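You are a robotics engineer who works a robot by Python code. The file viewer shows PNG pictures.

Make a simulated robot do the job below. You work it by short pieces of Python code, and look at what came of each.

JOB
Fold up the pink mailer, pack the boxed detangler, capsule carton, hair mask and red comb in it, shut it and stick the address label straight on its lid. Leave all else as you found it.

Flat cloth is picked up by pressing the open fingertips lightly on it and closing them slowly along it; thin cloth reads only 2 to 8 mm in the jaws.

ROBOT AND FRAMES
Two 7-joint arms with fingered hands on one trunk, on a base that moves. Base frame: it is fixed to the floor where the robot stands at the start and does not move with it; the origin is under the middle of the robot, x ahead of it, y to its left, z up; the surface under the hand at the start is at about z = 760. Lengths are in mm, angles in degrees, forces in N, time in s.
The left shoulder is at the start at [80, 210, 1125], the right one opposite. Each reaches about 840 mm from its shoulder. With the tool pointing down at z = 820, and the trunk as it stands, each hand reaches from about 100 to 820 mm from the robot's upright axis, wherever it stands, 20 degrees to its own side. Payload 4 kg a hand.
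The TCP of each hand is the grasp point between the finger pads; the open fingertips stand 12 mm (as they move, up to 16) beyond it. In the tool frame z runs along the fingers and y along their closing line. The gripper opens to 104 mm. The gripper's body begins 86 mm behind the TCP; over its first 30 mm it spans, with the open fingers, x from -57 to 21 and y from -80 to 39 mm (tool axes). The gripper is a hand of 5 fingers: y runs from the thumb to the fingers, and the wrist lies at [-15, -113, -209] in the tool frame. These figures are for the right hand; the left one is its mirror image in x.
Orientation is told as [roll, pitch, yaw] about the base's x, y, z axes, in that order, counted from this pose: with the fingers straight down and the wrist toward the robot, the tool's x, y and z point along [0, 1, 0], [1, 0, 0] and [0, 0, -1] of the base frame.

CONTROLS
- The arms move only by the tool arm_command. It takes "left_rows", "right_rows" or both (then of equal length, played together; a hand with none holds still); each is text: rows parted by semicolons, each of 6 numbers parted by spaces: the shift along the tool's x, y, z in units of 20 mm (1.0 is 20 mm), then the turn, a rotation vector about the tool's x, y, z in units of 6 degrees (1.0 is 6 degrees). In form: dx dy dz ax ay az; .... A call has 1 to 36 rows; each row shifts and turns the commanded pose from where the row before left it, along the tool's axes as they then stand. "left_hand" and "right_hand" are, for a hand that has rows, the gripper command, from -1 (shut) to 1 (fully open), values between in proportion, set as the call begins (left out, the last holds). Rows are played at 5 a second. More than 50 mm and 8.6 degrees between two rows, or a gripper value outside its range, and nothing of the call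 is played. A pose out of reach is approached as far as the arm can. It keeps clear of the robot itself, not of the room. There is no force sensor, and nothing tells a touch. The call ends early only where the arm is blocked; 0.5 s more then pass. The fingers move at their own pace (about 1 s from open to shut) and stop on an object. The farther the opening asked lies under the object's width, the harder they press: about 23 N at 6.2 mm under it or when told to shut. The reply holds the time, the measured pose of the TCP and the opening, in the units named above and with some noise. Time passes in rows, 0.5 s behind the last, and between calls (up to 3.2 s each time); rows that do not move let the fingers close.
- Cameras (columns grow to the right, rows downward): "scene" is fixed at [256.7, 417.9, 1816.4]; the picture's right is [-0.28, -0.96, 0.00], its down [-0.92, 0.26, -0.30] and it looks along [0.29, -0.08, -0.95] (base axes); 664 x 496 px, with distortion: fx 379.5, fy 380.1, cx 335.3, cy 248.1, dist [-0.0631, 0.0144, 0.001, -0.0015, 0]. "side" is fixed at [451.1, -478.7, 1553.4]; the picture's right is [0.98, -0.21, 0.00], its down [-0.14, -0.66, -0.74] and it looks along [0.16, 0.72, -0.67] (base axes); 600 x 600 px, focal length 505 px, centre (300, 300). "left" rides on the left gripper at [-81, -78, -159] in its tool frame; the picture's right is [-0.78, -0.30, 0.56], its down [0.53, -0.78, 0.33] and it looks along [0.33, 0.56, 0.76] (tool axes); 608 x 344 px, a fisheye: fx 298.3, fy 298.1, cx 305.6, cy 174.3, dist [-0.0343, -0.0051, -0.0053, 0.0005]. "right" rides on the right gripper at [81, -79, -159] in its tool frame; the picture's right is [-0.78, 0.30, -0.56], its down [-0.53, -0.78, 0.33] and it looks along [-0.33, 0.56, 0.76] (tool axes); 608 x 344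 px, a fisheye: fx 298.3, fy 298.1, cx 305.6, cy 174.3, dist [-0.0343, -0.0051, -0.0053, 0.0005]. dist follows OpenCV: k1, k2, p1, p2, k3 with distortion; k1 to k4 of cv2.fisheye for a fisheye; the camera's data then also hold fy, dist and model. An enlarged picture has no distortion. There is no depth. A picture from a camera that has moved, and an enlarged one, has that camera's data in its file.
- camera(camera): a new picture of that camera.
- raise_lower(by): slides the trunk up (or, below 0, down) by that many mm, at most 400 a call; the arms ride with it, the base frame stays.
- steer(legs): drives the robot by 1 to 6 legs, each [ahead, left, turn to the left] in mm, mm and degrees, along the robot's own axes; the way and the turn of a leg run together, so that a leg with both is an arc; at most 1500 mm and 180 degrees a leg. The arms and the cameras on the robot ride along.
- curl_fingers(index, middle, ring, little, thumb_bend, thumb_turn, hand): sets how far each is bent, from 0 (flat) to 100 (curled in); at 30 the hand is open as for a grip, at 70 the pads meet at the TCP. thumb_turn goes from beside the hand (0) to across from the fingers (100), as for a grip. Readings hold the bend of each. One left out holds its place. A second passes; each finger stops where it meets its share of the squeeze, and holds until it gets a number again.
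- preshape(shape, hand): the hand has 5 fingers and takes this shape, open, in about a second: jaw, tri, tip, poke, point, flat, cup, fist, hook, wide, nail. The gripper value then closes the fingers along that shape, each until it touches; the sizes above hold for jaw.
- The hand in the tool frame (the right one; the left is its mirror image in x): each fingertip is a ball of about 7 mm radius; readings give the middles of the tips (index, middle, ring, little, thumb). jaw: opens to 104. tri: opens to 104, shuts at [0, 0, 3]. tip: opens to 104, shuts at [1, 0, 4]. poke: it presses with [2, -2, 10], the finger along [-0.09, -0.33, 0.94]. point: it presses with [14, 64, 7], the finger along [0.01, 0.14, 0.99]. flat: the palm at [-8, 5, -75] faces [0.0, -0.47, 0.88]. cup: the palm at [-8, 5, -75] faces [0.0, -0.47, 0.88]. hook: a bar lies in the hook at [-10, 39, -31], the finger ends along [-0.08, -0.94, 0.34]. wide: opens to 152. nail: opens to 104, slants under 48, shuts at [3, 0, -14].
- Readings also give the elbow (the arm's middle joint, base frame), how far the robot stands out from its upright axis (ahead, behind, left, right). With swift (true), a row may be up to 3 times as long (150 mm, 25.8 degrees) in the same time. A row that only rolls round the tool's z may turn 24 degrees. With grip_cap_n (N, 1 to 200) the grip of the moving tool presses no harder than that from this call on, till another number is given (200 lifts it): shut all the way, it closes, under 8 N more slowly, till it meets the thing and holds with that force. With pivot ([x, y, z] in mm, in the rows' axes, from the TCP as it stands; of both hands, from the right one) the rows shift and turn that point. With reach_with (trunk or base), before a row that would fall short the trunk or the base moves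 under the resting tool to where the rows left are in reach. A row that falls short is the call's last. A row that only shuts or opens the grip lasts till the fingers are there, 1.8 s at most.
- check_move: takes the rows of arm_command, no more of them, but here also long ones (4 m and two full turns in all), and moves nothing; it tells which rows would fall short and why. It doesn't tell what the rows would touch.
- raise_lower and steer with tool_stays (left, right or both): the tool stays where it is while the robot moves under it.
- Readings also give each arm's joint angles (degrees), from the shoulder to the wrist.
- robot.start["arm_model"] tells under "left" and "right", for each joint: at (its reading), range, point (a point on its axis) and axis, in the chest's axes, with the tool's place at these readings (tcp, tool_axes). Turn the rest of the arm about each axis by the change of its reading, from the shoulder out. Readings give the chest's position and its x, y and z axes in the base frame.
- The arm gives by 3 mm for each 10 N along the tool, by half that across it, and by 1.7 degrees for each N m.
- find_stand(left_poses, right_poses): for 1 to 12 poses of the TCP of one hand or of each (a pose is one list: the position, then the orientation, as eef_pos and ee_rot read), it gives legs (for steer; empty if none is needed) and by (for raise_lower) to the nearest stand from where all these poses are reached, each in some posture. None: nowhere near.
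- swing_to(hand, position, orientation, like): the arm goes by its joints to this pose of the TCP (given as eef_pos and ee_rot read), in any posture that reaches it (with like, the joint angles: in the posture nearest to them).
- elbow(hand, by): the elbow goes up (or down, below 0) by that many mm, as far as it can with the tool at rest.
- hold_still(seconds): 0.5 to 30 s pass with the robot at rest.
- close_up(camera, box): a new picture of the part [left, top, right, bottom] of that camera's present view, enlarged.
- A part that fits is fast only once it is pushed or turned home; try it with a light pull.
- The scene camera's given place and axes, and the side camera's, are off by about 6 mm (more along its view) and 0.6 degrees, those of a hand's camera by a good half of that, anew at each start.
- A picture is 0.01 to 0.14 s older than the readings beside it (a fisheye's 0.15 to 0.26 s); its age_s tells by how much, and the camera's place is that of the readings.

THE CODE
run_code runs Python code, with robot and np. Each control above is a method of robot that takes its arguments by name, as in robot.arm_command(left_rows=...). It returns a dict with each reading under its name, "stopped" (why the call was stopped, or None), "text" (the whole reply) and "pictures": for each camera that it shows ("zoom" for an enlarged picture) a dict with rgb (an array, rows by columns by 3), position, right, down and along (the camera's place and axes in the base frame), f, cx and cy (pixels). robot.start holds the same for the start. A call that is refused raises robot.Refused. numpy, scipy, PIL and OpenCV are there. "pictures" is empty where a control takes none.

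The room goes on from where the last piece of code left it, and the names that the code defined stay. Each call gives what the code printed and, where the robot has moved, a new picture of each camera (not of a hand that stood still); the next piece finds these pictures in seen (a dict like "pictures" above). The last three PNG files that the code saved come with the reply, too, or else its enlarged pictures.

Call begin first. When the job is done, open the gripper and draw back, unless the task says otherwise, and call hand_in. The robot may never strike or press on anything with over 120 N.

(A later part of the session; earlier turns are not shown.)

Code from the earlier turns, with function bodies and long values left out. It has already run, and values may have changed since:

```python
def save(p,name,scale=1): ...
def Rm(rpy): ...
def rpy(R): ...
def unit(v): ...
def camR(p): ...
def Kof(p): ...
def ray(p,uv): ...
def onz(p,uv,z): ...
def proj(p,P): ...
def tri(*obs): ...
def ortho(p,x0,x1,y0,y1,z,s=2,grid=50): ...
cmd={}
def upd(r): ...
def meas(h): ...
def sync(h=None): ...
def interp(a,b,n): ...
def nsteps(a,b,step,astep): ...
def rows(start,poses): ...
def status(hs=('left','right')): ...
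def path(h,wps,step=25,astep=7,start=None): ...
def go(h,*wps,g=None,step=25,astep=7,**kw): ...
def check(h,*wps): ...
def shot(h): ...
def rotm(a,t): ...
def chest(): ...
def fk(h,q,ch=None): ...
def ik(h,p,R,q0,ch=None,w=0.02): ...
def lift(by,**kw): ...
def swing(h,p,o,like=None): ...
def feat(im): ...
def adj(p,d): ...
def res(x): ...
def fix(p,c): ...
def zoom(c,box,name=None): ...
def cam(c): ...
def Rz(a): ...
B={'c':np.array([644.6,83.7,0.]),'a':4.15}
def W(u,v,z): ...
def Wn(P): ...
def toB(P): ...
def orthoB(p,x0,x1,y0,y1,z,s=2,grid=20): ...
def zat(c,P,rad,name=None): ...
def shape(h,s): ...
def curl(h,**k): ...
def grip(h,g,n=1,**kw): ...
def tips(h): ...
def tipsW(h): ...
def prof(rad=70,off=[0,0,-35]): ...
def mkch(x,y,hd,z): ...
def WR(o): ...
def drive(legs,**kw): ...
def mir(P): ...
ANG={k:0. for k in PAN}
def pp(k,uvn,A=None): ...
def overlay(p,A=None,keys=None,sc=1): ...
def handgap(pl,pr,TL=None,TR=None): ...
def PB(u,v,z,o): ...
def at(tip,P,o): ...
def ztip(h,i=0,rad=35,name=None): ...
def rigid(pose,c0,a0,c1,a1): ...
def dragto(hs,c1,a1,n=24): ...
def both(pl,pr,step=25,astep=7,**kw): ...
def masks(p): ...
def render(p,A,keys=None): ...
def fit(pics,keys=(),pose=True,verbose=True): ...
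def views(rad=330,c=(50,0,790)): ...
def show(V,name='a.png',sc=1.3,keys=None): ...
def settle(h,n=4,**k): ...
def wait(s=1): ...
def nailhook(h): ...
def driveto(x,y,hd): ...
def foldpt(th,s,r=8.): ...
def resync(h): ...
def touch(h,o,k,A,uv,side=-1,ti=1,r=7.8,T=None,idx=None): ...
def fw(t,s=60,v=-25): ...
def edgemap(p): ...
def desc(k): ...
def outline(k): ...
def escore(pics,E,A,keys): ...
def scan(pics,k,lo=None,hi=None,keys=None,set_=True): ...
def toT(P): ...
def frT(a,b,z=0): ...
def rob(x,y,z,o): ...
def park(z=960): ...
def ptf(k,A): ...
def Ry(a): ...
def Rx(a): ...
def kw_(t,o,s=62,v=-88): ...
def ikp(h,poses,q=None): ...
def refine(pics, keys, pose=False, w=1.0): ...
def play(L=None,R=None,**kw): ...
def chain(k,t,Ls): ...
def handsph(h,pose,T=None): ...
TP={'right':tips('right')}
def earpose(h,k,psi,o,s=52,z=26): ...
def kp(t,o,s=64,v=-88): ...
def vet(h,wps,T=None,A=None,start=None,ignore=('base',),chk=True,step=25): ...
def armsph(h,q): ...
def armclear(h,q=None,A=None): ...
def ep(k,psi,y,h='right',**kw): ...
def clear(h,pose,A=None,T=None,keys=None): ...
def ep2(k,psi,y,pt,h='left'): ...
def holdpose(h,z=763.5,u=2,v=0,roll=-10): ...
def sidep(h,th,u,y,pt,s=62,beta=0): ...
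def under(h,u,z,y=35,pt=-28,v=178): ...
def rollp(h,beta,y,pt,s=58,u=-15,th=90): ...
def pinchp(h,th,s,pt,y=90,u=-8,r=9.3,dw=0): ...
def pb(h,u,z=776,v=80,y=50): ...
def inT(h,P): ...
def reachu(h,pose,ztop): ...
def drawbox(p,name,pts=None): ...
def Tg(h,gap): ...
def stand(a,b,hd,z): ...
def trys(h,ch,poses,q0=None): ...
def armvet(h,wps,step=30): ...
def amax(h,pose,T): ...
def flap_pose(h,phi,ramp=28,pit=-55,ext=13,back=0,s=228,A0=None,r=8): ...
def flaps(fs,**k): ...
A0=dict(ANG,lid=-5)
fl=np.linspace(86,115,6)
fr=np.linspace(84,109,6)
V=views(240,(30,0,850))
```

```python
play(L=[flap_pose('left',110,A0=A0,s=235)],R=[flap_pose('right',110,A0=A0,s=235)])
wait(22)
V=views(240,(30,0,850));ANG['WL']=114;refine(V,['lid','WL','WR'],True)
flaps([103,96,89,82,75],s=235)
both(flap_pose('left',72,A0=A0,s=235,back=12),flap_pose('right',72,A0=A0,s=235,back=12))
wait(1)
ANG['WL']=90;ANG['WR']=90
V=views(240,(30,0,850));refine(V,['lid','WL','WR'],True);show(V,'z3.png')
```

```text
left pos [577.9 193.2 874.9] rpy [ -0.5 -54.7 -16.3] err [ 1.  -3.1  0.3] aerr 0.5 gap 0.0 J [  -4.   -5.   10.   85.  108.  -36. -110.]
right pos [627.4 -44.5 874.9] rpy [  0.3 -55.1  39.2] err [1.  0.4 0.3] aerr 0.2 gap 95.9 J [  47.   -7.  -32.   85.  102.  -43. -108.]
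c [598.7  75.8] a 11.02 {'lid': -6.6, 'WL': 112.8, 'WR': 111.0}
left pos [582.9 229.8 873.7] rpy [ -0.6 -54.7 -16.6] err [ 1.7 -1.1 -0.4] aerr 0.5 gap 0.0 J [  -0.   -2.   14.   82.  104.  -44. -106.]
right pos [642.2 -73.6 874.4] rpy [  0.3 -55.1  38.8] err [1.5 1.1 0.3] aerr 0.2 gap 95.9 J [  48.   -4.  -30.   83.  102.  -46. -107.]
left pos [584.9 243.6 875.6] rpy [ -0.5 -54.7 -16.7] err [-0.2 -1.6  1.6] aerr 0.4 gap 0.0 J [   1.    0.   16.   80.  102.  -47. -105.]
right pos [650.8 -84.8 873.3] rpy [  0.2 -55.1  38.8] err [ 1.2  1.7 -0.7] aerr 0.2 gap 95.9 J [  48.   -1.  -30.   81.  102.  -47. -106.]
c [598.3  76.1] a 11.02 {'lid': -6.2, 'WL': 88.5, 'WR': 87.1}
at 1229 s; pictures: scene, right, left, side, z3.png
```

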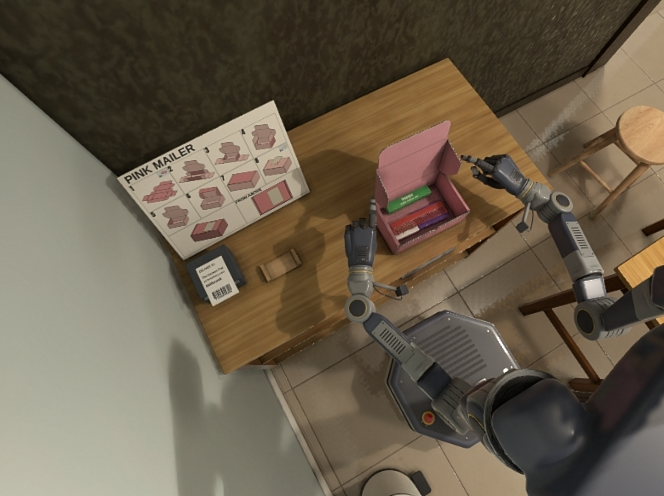

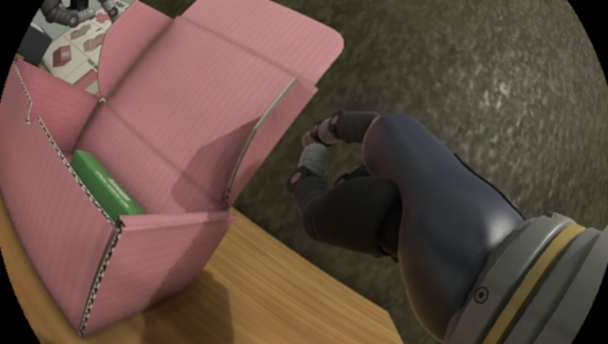

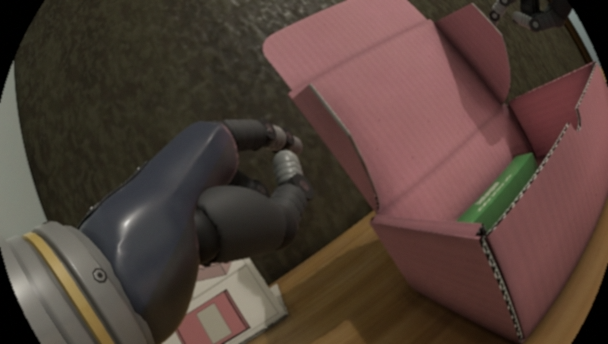

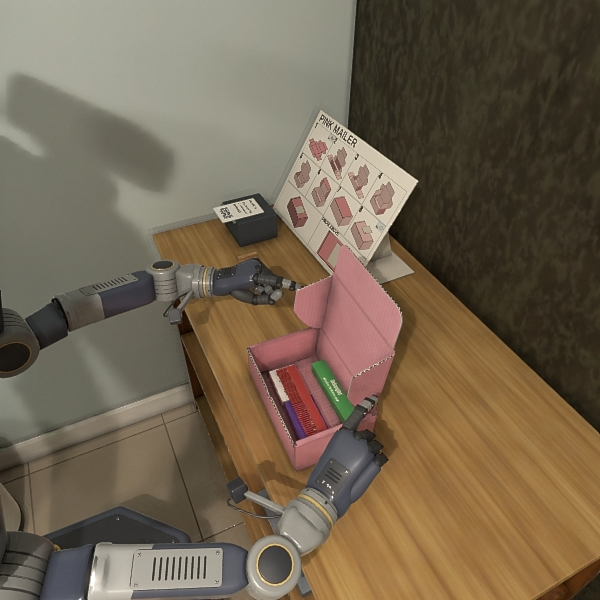

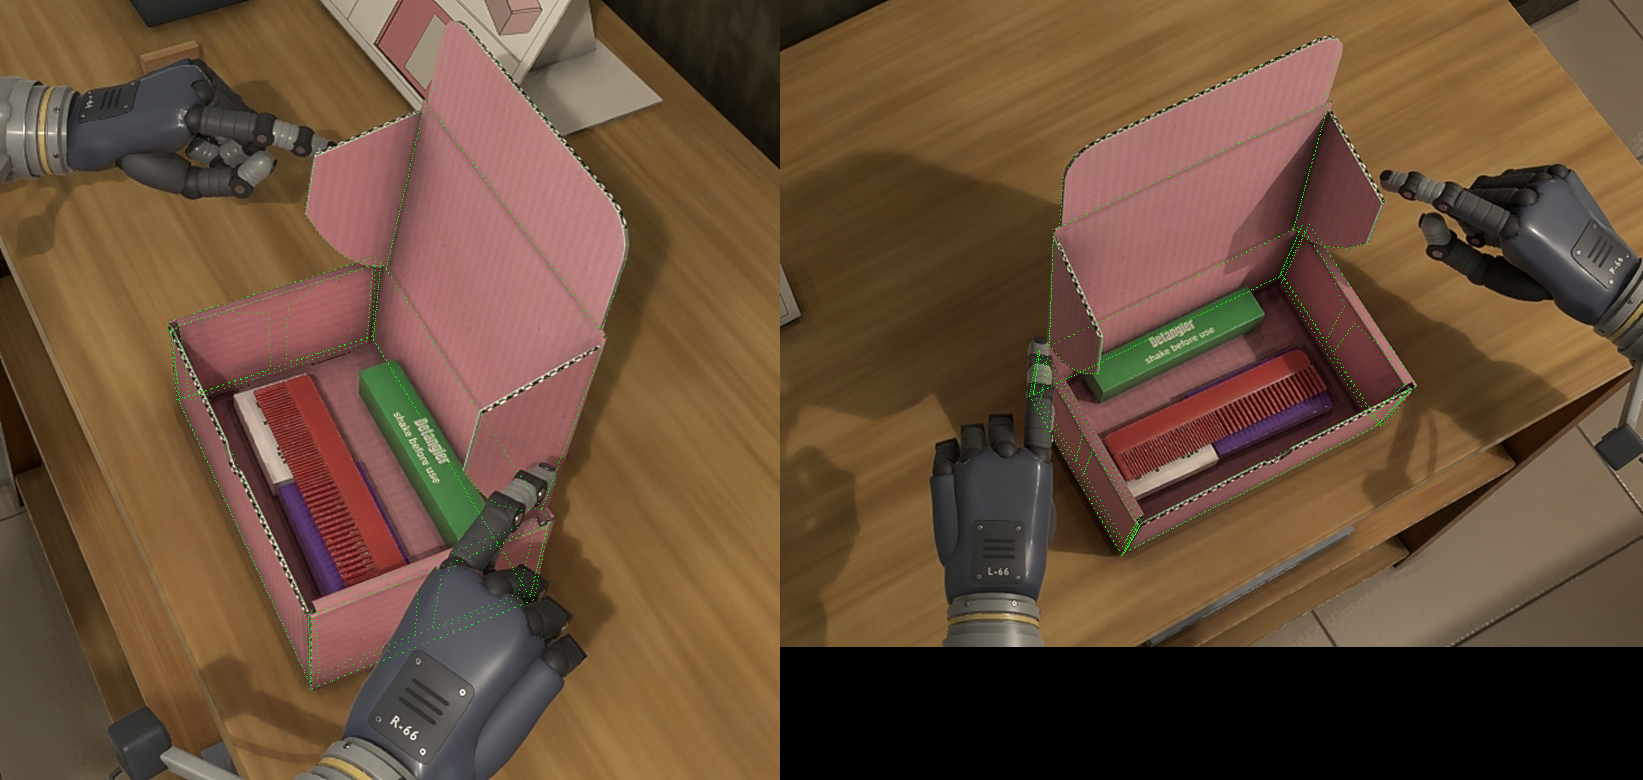

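```python
A0=dict(ANG,lid=-6)
flaps([78,88,98,106,113],s=235)
wait(6)
ANG['WL']=116;ANG['WR']=116
V=views(240,(30,0,850));refine(V,['lid','WL','WR'],True)
wait(10)
V=views(240,(30,0,850));refine(V,['lid','WL','WR'],True)
flaps([103,96,89,82,75],s=235)
both(flap_pose('left',72,A0=A0,s=235,back=40),flap_pose('right',72,A0=A0,s=235,back=40))
ANG['WL']=91;ANG['WR']=91
V=views(240,(30,0,850));refine(V,['lid','T','WL','WR'],True);show(V,'z3.png')
```

```text
left pos [588.  195.6 875.3] rpy [ -0.7 -54.8 -16.3] err [ 1.6 -0.7 -0.2] aerr 0.5 gap 0.0 J [  -4.   -3.   10.   83.  107.  -37. -109.]
right pos [633.4 -40.2 876.5] rpy [  0.4 -55.2  38.6] err [ 1.  -0.4  1. ] aerr 0.3 gap 0.1 J [  45.   -6.  -33.   84.  103.  -40. -109.]
c [600.5  76.6] a 10.27 {'lid': -6.2, 'WL': 116.8, 'WR': 117.4}
c [602.1  77.3] a 10.29 {'lid': -6.9, 'WL': 115.6, 'WR': 114.8}
left pos [588.9 232.3 875.1] rpy [  0.  -54.8 -17.8] err [ 0.8 -0.6  0. ] aerr 0.2 gap 0.0 J [   0.    0.   14.   80.  102.  -46. -106.]
right pos [644.7 -74.5 875.1] rpy [  0.3 -55.2  38.1] err [ 1.  -1.1  0. ] aerr 0.3 gap 0.0 J [  47.   -3.  -30.   82.  102.  -45. -107.]
left pos [601.9 272.5 873.4] rpy [ -0.1 -54.8 -17.8] err [ 1.2 -1.3 -1.5] aerr 0.3 gap 0.0 J [   5.    6.   18.   74.   98.  -53. -104.]
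right pos [ 671.5 -107.8  874.8] rpy [  0.4 -55.3  38.2] err [ 1.6 -0.5 -0.1] aerr 0.4 gap 0.0 J [  48.    3.  -28.   77.  104.  -48. -105.]
c [602.8  77.3] a 10.49 {'lid': -6.2, 'T': 2.4, 'WL': 90.7, 'WR': 91.6}
at 1249 s; pictures: scene, right, left, side, z3.png
```

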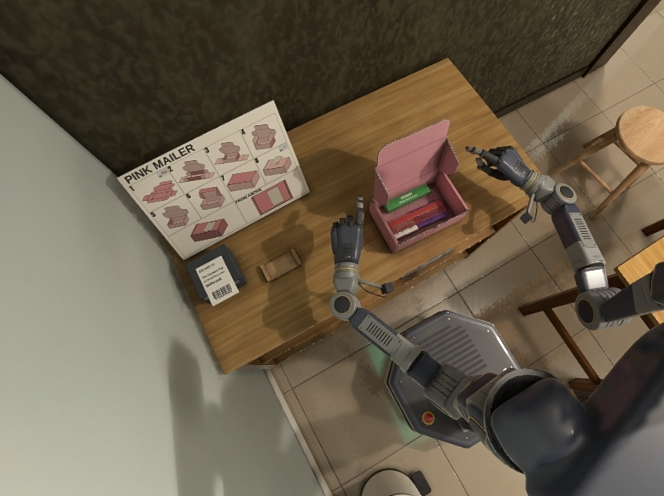

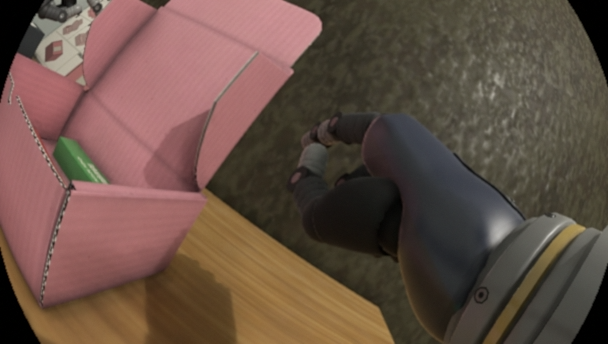

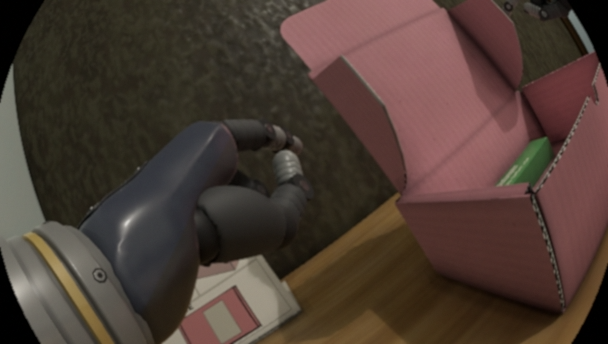

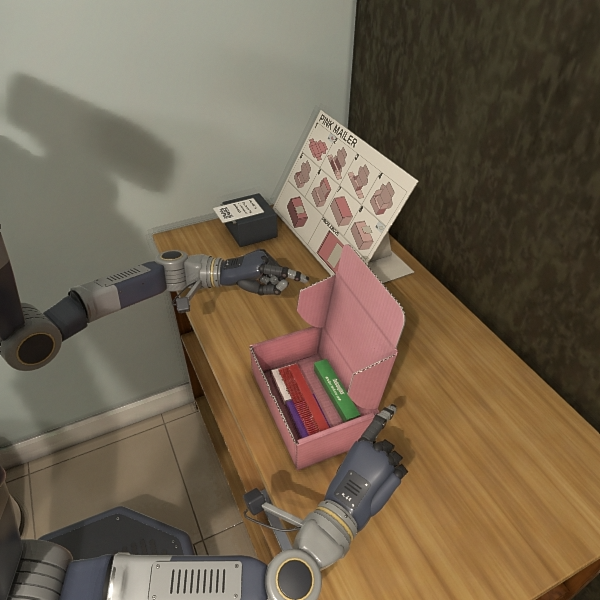

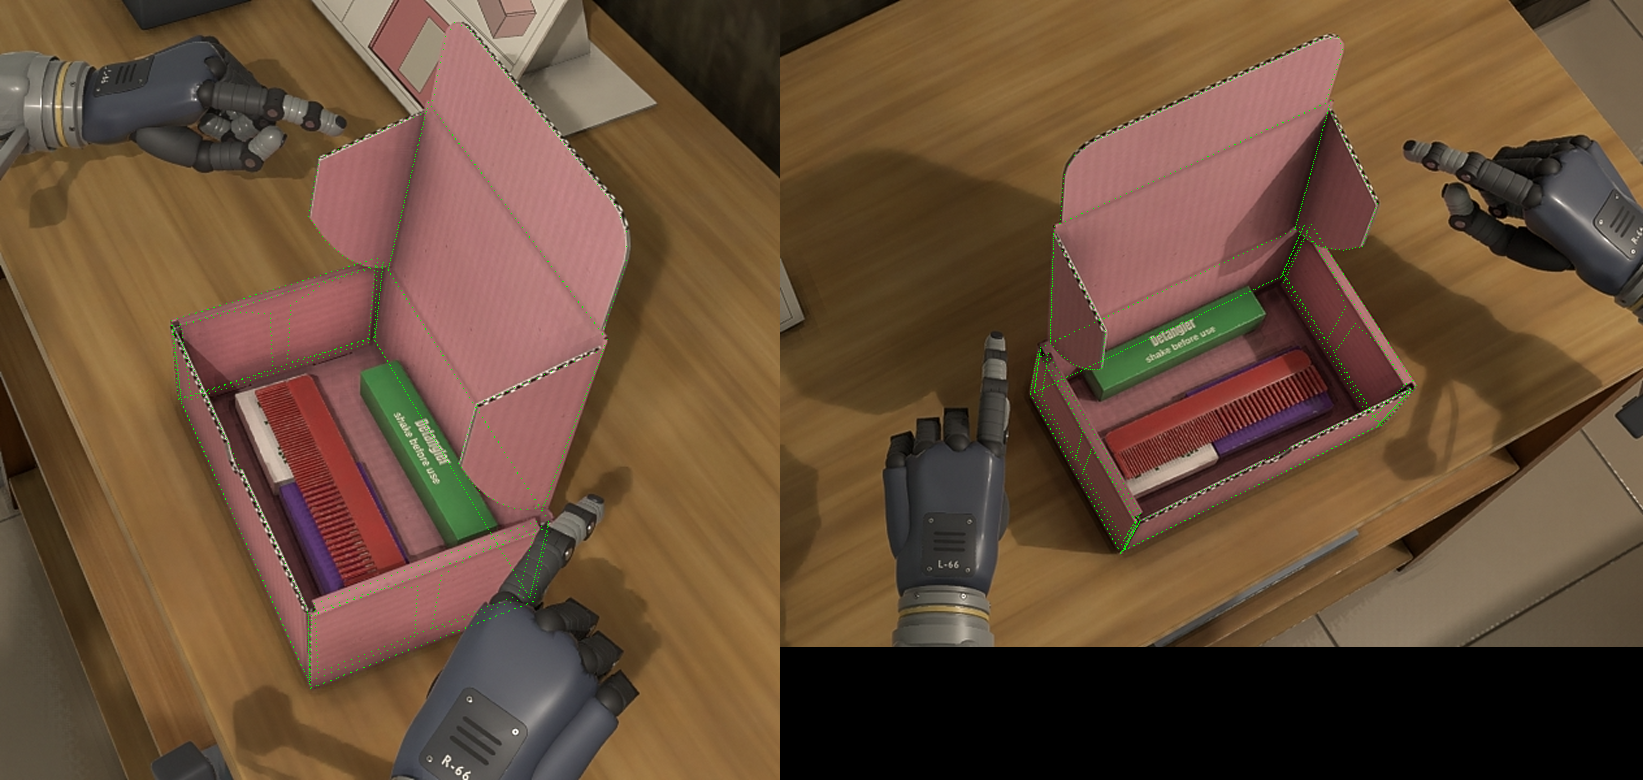

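```python
def tuck_pose(lid,phi,o=(0,-53,22),ext=13,back=0,v=0,r=8):
    A=dict(ANG,lid=lid,T=phi);E=pp('T',(362,v),A)
    Rb=Rm(o);fd=Rb@[0,.2,.98];f2=unit(np.array([fd[0],0,fd[2]]))
    n=np.array([-f2[2],0,f2[0]])
    X=E+fd*ext/np.hypot(fd[0],fd[2])+n*r
    R,t=ptf('T',A);N=-R[:,2];dist=(X-E)@N
    if dist<7.8:X=X+N*(7.8-dist)
    return at(TP['right'][0],X+n*back,o)
seq=[(-6,2.4),(0,4),(6,8),(8,16),(9,26),(10,36),(11,48),(13,60),(17,72),(23,84),(28,94),(32,102)]
for l,f in seq[::2]+[seq[-1]]:
    P=tuck_pose(l,f);A=dict(ANG,lid=l,T=f);X=toB(P[0]+P[1]@TP['right'][0]);R,t=ptf('T',A)
    print(l,f,X.round(1),((X-t)@R).round(1),clear('right',P,A))
P0=tuck_pose(-6,2.4,back=35)
w=[(cmd['right'][0]+[-50,-20,90],cmd['right'][1]),(P0[0]+Rz(B['a'])@[-60,-80,10],P0[1]),P0]
vet('right',w);armvet('right',w+[tuck_pose(*s) for s in seq[:1]]);ikp('right',[tuck_pose(*s) for s in seq[::3]])
```

```text
-6 2.4 [ 120.2    4.7 1049.4] [364.8   4.7 -15. ] {'table': 232.7, 'T': (-0.5, 31)}
6 8 [  69.     4.7 1049.7] [360.2   4.7 -15.2] {'table': 233.1, 'T': (-0.5, 31)}
9 26 [  37.3    4.7 1039.4] [354.9   4.7 -13.5] {'table': 222.7, 'T': (-0.5, 31)}
11 48 [  11.     4.7 1017.8] [350.    4.7  -9.4] {'table': 201.2, 'T': (-0.5, 31)}
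17 72 [-14.9   4.7 985.3] [346.9   4.7  -7.8] {'table': 168.6, 'T': (-0.5, 33)}
28 94 [-38.4   4.7 943. ] [348.2   4.7  -7.8] {'table': 126.4, 'T': (-0.3, 33)}
32 102 [-42.6   4.7 926.6] [349.8   4.7  -7.8] {'table': 110.0, 'T': (-0.2, 33)}
right 16 rows {'table': (118.2, 0, None), 'T': (8.9, 15, 46)} hands 203
every row is in reach
arm {} ikerr 0.0 lowest over table 981 q [  6.  15. -25.  91.   8. -15.  -2.]
   [-19.  14.   5.  91.  25. -16. -25.] 0.1
   [-23.   2.   4. 103.   8. -15.  -8.] 0.0
   [-14.  -8.  -7. 106.  -3.  -8.   2.] 0.0
   [ -6. -17. -15. 102.  -3.   5.  -1.] 0.0
at 1249 s; pictures: scene, side
```

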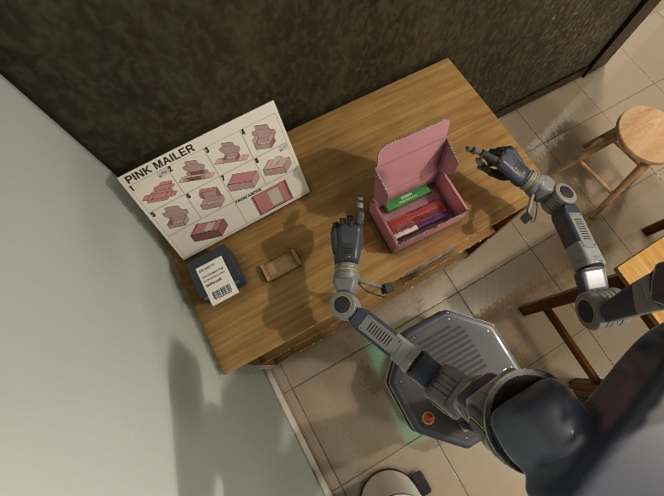

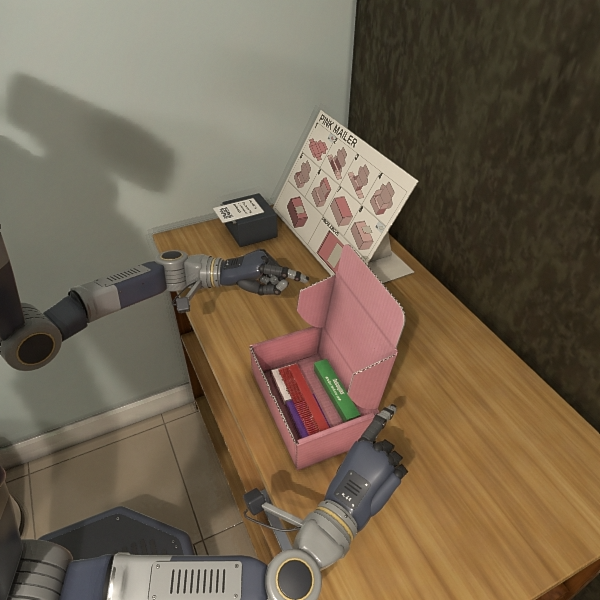

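```python
oT=(0,-51,30)
P0=tuck_pose(-6,2.4,o=oT,back=35,v=-5)
w=[(cmd['right'][0]+[-50,-20,90],cmd['right'][1]),(P0[0]+Rz(B['a'])@[-60,-80,20],P0[1]),P0]
vet('right',w)
go('right',*w)
go('right',tuck_pose(-6,2.4,o=oT,back=3,v=-5)+(10,))
z=zat('side',W(100,0,1040),90,'z1.png')
s1=[(-6,2.4),(-3,3),(0,4),(3,6),(6,9),(7,14),(8,20),(9,26),(10,33),(10,40),(11,48)]
play(R=[tuck_pose(*s,o=oT,v=-5) for s in s1])
ANG['lid']=11;ANG['T']=48
V=views(240,(10,0,880));refine(V,['lid','T'],True);show(V,'z3.png')
```

```text
right 16 rows {'table': (118.2, 0, None), 'T': (3.8, 15, 48)} hands 213
every row is in reach
right pos [ 718.9   69.5 1031.7] rpy [ -0.1 -51.1  40.7] err [1.1 1.8 2.2] aerr 0.2 gap 0.0 J [ 20.  25. -37.  89.  40. -23. -23.]
right pos [698.6  66.  999.4] rpy [ -0.1 -51.1  40.7] err [-3.   1.3 -2.7] aerr 0.2 gap 0.0 J [ 23.  20. -41.  90.  44. -19. -30.]
right pos [592.   46.6 972. ] rpy [  0.1 -51.6  40.5] err [-0.8  2.1  4. ] aerr 0.6 gap 95.7 J [ 30.  -8. -38. 107.  58. -24. -61.]
c [602.1  76.9] a 10.38 {'lid': 30.7, 'T': -11.6}
at 1257 s; pictures: scene, right, side, z1.png, z3.png
```

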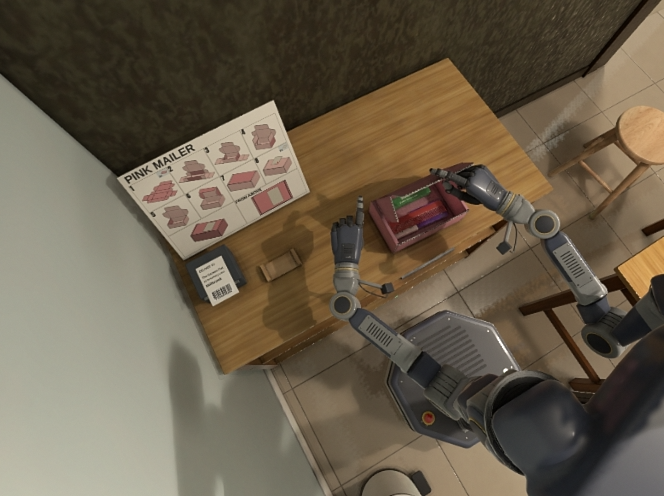

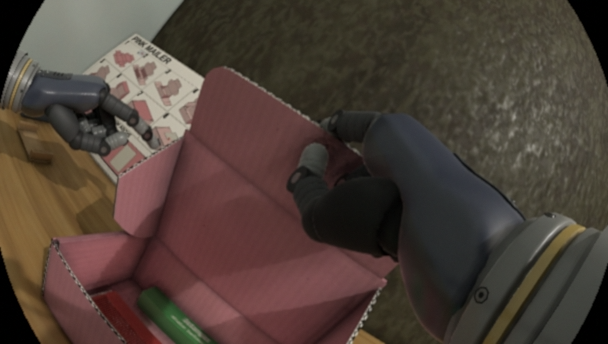

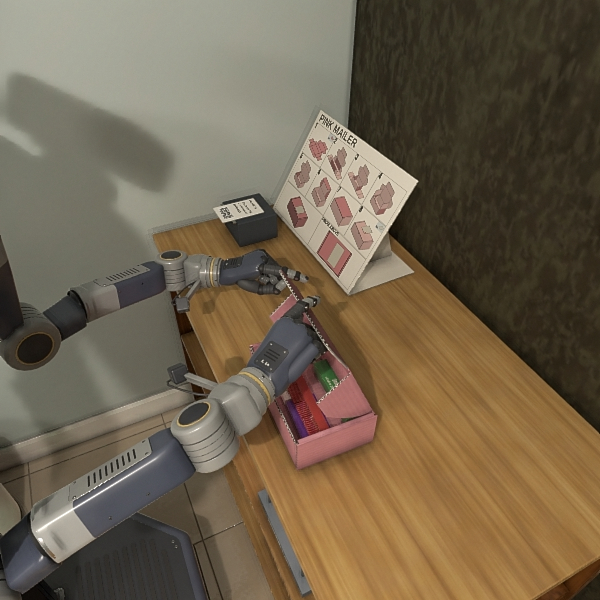

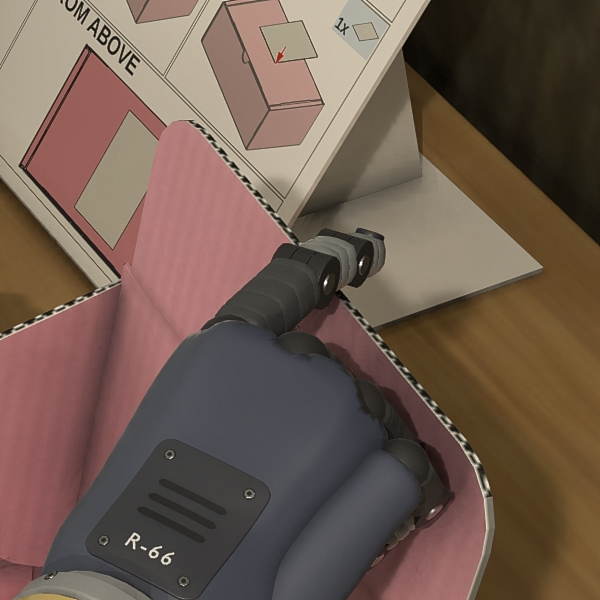

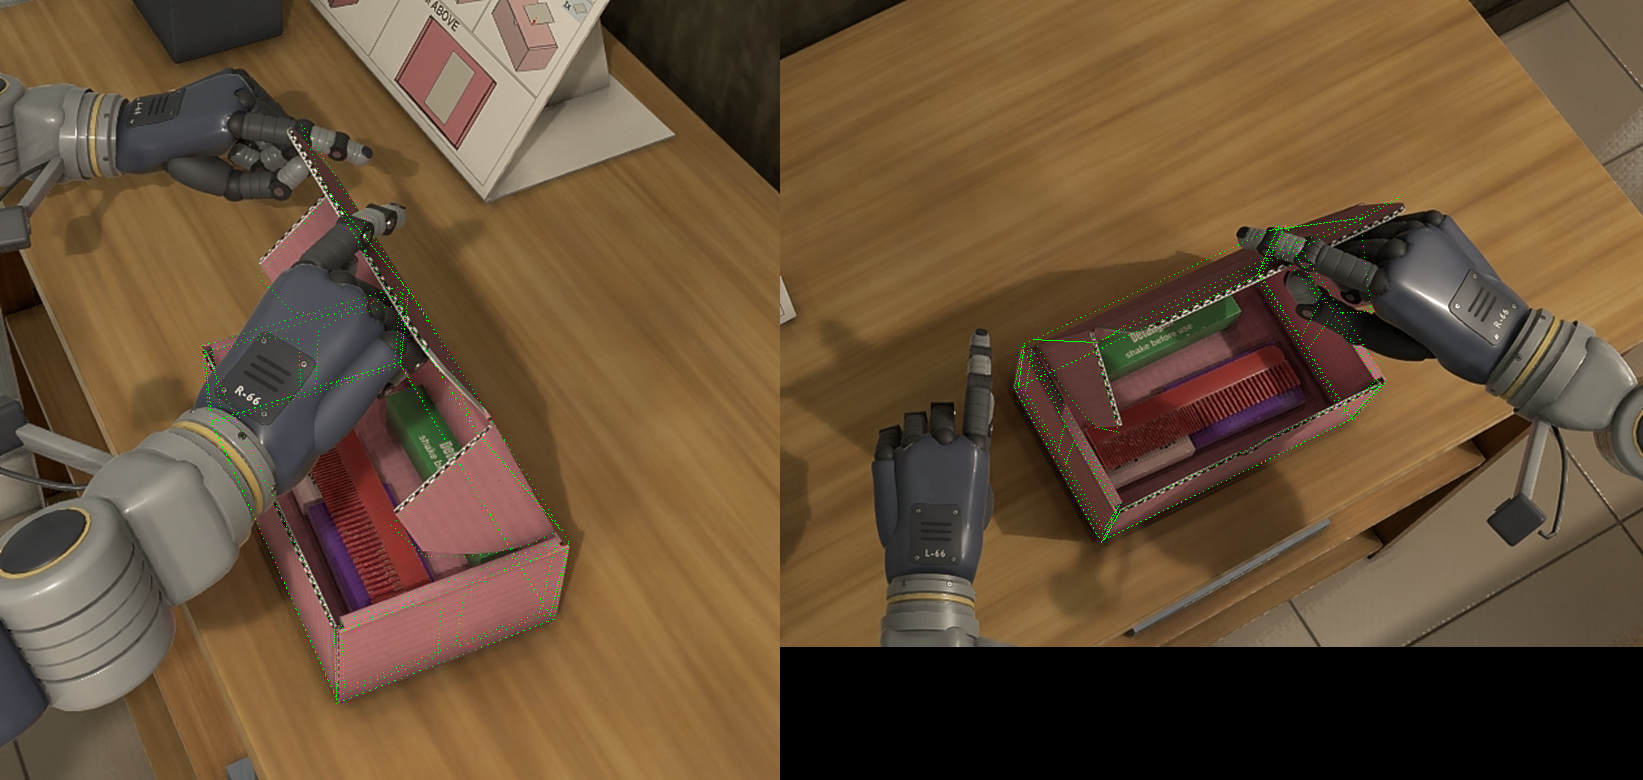

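```python
play(R=[tuck_pose(*s,o=oT,v=-5) for s in [(10,36),(9,24),(7,12),(4,6)]]+[tuck_pose(2,4,o=oT,v=-5,back=10)])
go('right',(cmd['right'][0]+[0,0,40],None),(cmd['right'][0]+Rz(B['a'])@[-70,0,45],None))
ANG['lid']=3;ANG['T']=-2
V=views(240,(10,0,880));refine(V,['lid','T'],True);show(V,'z3.png')
for s in s1[::2]: print(s,clear('right',tuck_pose(*s,o=oT,v=-5),dict(ANG,lid=s[0],T=s[1])))
```

```text
right pos [ 673.8   57.7 1009.8] rpy [ -0.1 -51.   40.7] err [ 0.3 -1.4 -0.2] aerr 0.3 gap 0.0 J [ 27.  16. -43.  97.  40. -22. -27.]
right pos [ 604.5   45.4 1056.2] rpy [ -0.1 -51.   40.7] err [-0.1 -1.1  1.2] aerr 0.3 gap 0.0 J [ 26.   4. -39. 116.  30. -34. -23.]
c [599.9  72.5] a 16.38 {'lid': 8.3, 'T': -6.1}
(-6, 2.4) {'table': 238.7, 'T': (-1.3, 31)}
(0, 4) {'table': 240.6, 'T': (-1.3, 31)}
(6, 9) {'table': 238.8, 'T': (-1.3, 31)}
(8, 20) {'table': 233.2, 'T': (-1.3, 31)}
(10, 33) {'table': 222.4, 'T': (-1.3, 31)}
(11, 48) {'table': 207.1, 'T': (-1.3, 31)}
at 1261 s; pictures: scene, right, side, z3.png
```

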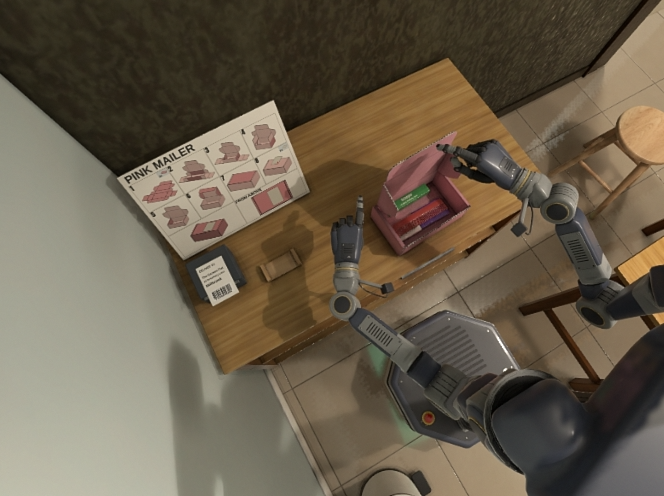

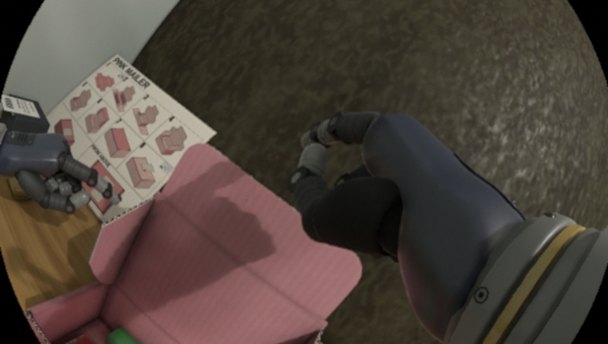

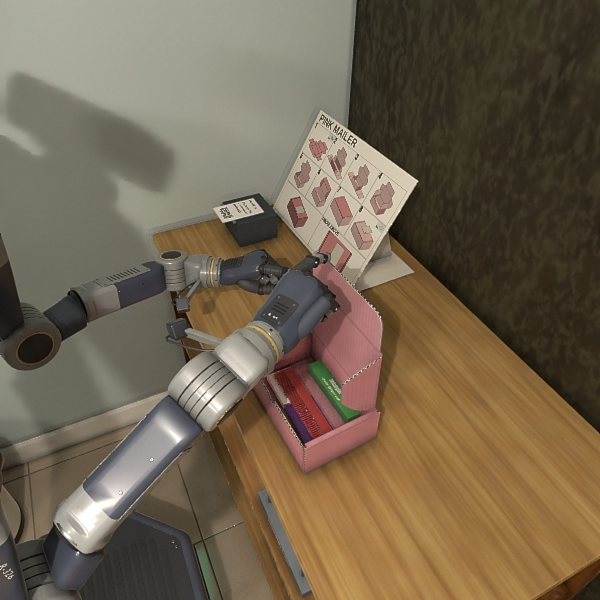

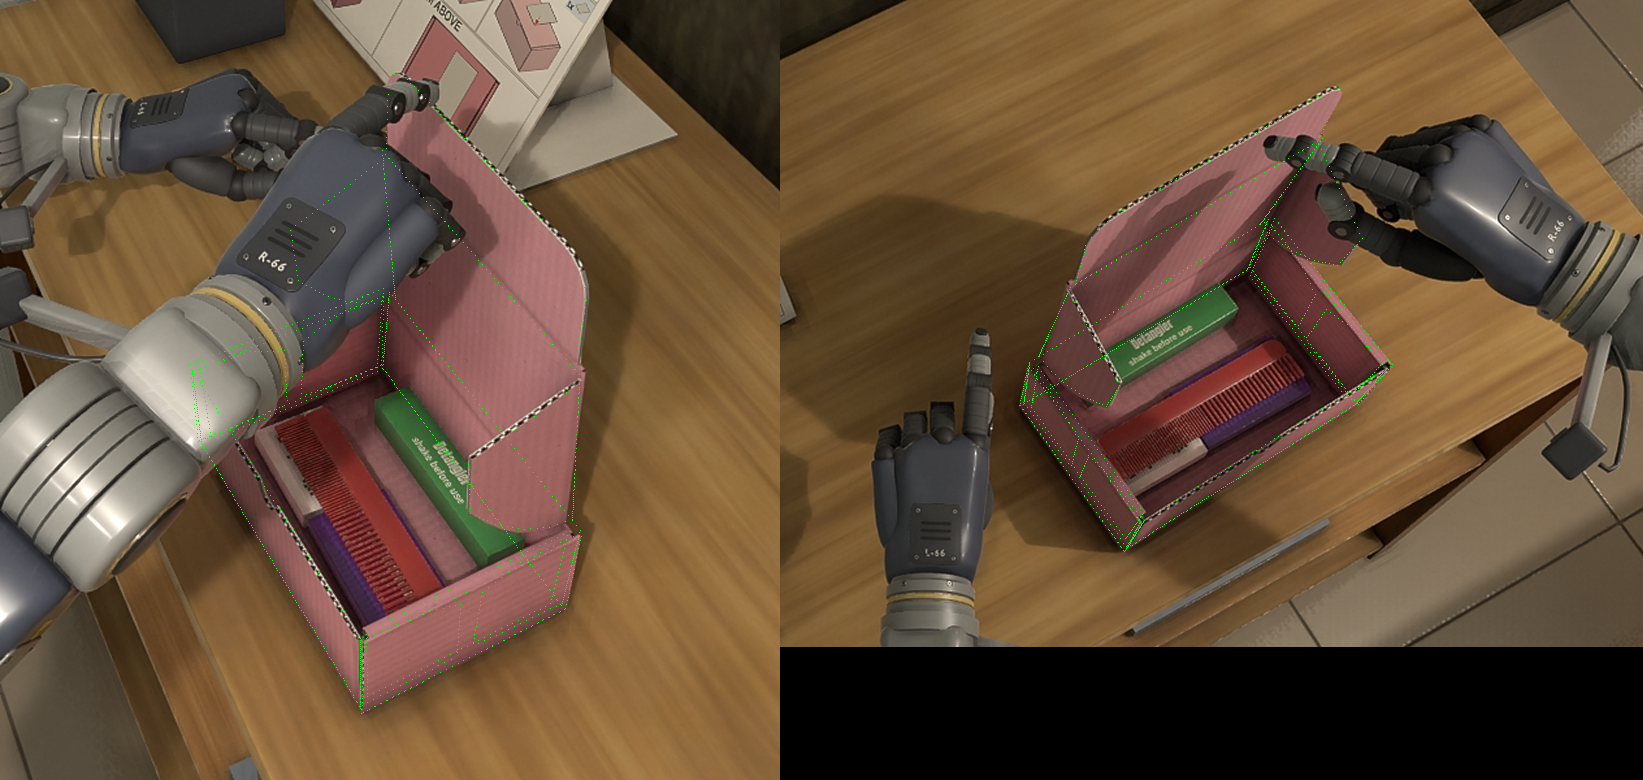

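```python
shape('right','tri');grip('right',0.1,n=4);print(tips('right'))
def pinch_pose(lid,phi,pit,d=50,v=0,up=0):
    A=dict(ANG,lid=lid,T=phi);X=pp('T',(290+d+up,v),A)
    return at((0,0,3),X,(0,pit,0))
sq=[(8,-6,-22),(8,0,-32),(7,8,-40),(6,16,-46),(6,26,-52),(7,36,-58),(8,48,-64),(10,60,-70),(12,72,-76),(15,84,-82),(18,94,-86),(20,101,-88)]
w=[pinch_pose(8,-6,-22,up=70),pinch_pose(8,-6,-22)]
w=[(cmd['right'][0]+[0,0,40],cmd['right'][1])]+w
vet('right',w);armvet('right',w)
Tt=tips('right').copy();Tt[[0,1],1]=7.7;Tt[4,1]=-7.7
for s in sq[::2]+sq[-1:]: print(s,toB(pinch_pose(*s)[0]).round(),clear('right',pinch_pose(*s),dict(ANG,lid=s[0],T=s[1]),T=Tt),round(handgap(cmd['left'],pinch_pose(*s))))
check('right',*w,*[pinch_pose(*s) for s in sq]);ikp('right',w+[pinch_pose(*s) for s in sq[::2]+sq[-1:]])
```

```text
[[  9.8  36.5   4.1]
 [ -8.6  36.2   4.4]
 [-24.6  -6.7 -55.4]
 [-35.5  -8.4 -62.5]
 [  0.3 -36.8   2.8]]
right 11 rows {'table': (246.0, 10, None), 'T': (11.2, 10, 48)} hands 175
every row is in reach
arm {} ikerr 0.0 lowest over table 1097 q [ -5.  39. -33.  95. -11. -78.  34.]
(8, -6, -22) [  62.    0. 1030.] {'table': 256.9, 'T': (-1.6, 69)} 175
(7, 8, -40) [  53.   -0. 1029.] {'table': 253.9, 'T': (-1.9, 69)} 171
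(6, 26, -52) [  41.    0. 1023.] {'table': 247.6, 'T': (-1.6, 69)} 163
(8, 48, -64) [  20.    0. 1009.] {'table': 196.8, 'T': (-1.2, 69)} 129
(12, 72, -76) [  1.   0. 985.] {'table': 123.5, 'T': (-1.2, 69)} 104
(18, 94, -86) [-11.   0. 957.] {'table': 56.7, 'T': (-1.8, 69)} 101
(20, 101, -88) [-13.  -0. 948.] {'table': 40.6, 'T': (-3.9, 67)} 103
every row is in reach
right fingertips at the last pose, as now bent (base frame): [[589.0, 79.0, 984.0], [594.0, 62.0, 984.0], [541.0, 30.0, 944.0], [537.0, 17.0, 943.0], [589.0, 70.0, 912.0]]
   [ 22.  12. -37. 119.  22. -41. -10.] 0.0
   [ -6.  50. -31.  95.  -6. -88.  32.] 0.0
   [ -4.  39. -34.  95. -11. -78.  34.] 0.0
   [ -4.  39. -34.  95. -11. -78.  34.] 0.0
   [ -1.  24. -39. 101. -32. -58.  43.] 0.0
   [  1.  13. -41. 100. -55. -43.  58.] 0.0
   [  4.   4. -42.  96. -95. -34.  91.] 0.0
   [   4.   -1.  -41.   85. -133.  -43.  128.] 0.0
   [   3.    2.  -43.   70. -146.  -61.  142.] 0.0
   [   2.    4.  -43.   65. -146.  -66.  144.] 0.0
at 1263 s; pictures: scene, right, side
```

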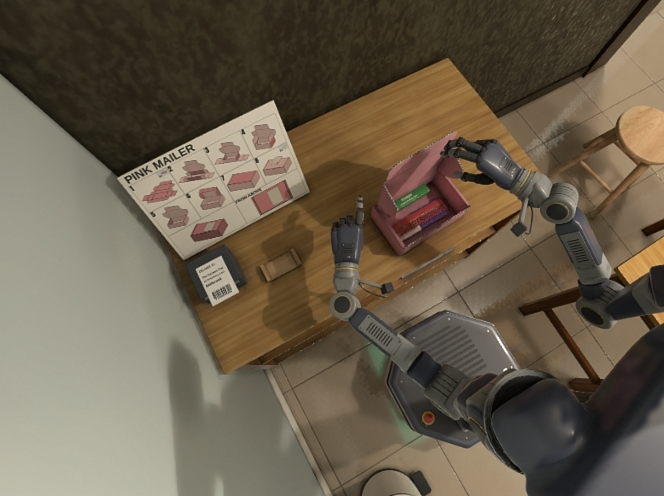

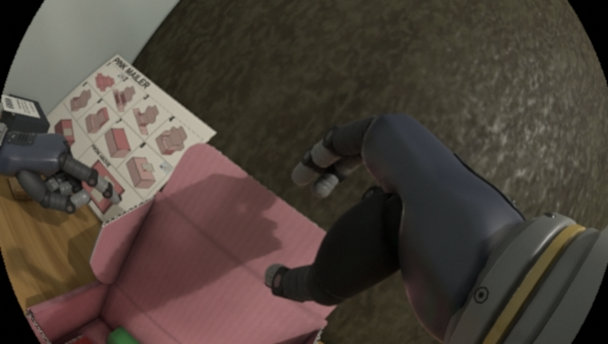

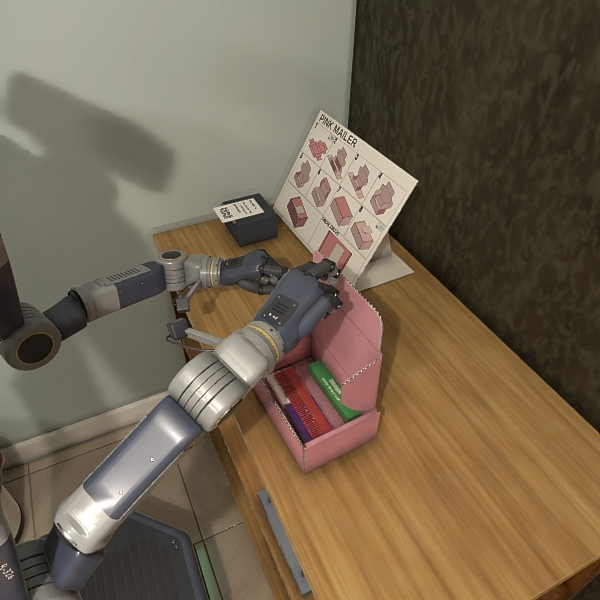

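```python
go('right',*w[:2]);go('right',w[2]+(12,))
z=zat('side',W(60,0,1030),90,'z1.png')
grip('right',-1,n=5,grip_cap_n=200)
print(tips('right'))
go('right',*[pinch_pose(*s)+(8,) for s in sq[1:7]],astep=4)
ANG['lid']=8;ANG['T']=48
V=views(240,(10,0,880));refine(V,['lid','T'],True);show(V,'z3.png')
```

```text
right pos [ 659.3   90.5 1101.7] rpy [ -0.4 -21.9  16.5] err [-1.3  0.2  1.3] aerr 0.4 gap 57.3 J [ -6.  49. -31.  96.  -6. -89.  32.]
right pos [ 657.9   90.8 1029.7] rpy [ -0.3 -22.   16.5] err [-1.9  0.7 -0.7] aerr 0.3 gap 57.3 J [ -4.  39. -35.  96. -11. -78.  35.]
[[  9.8   1.8   4. ]
 [ -6.9   3.9   3.4]
 [-24.7  -6.6 -65. ]
 [-37.   -5.6 -70.6]
 [  1.3  -7.6   2.1]]
right pos [ 617.6   77.1 1009.1] rpy [ -0.2 -63.5  16.5] err [-1.7 -1.1  0.3] aerr 0.5 gap 0.1 J [  4.   3. -42.  97. -94. -33.  89.]
c [635.8  83.8] a 22.14 {'lid': 26.7, 'T': 19.5}
at 1274 s; pictures: scene, right, side, z1.png, z3.png
```

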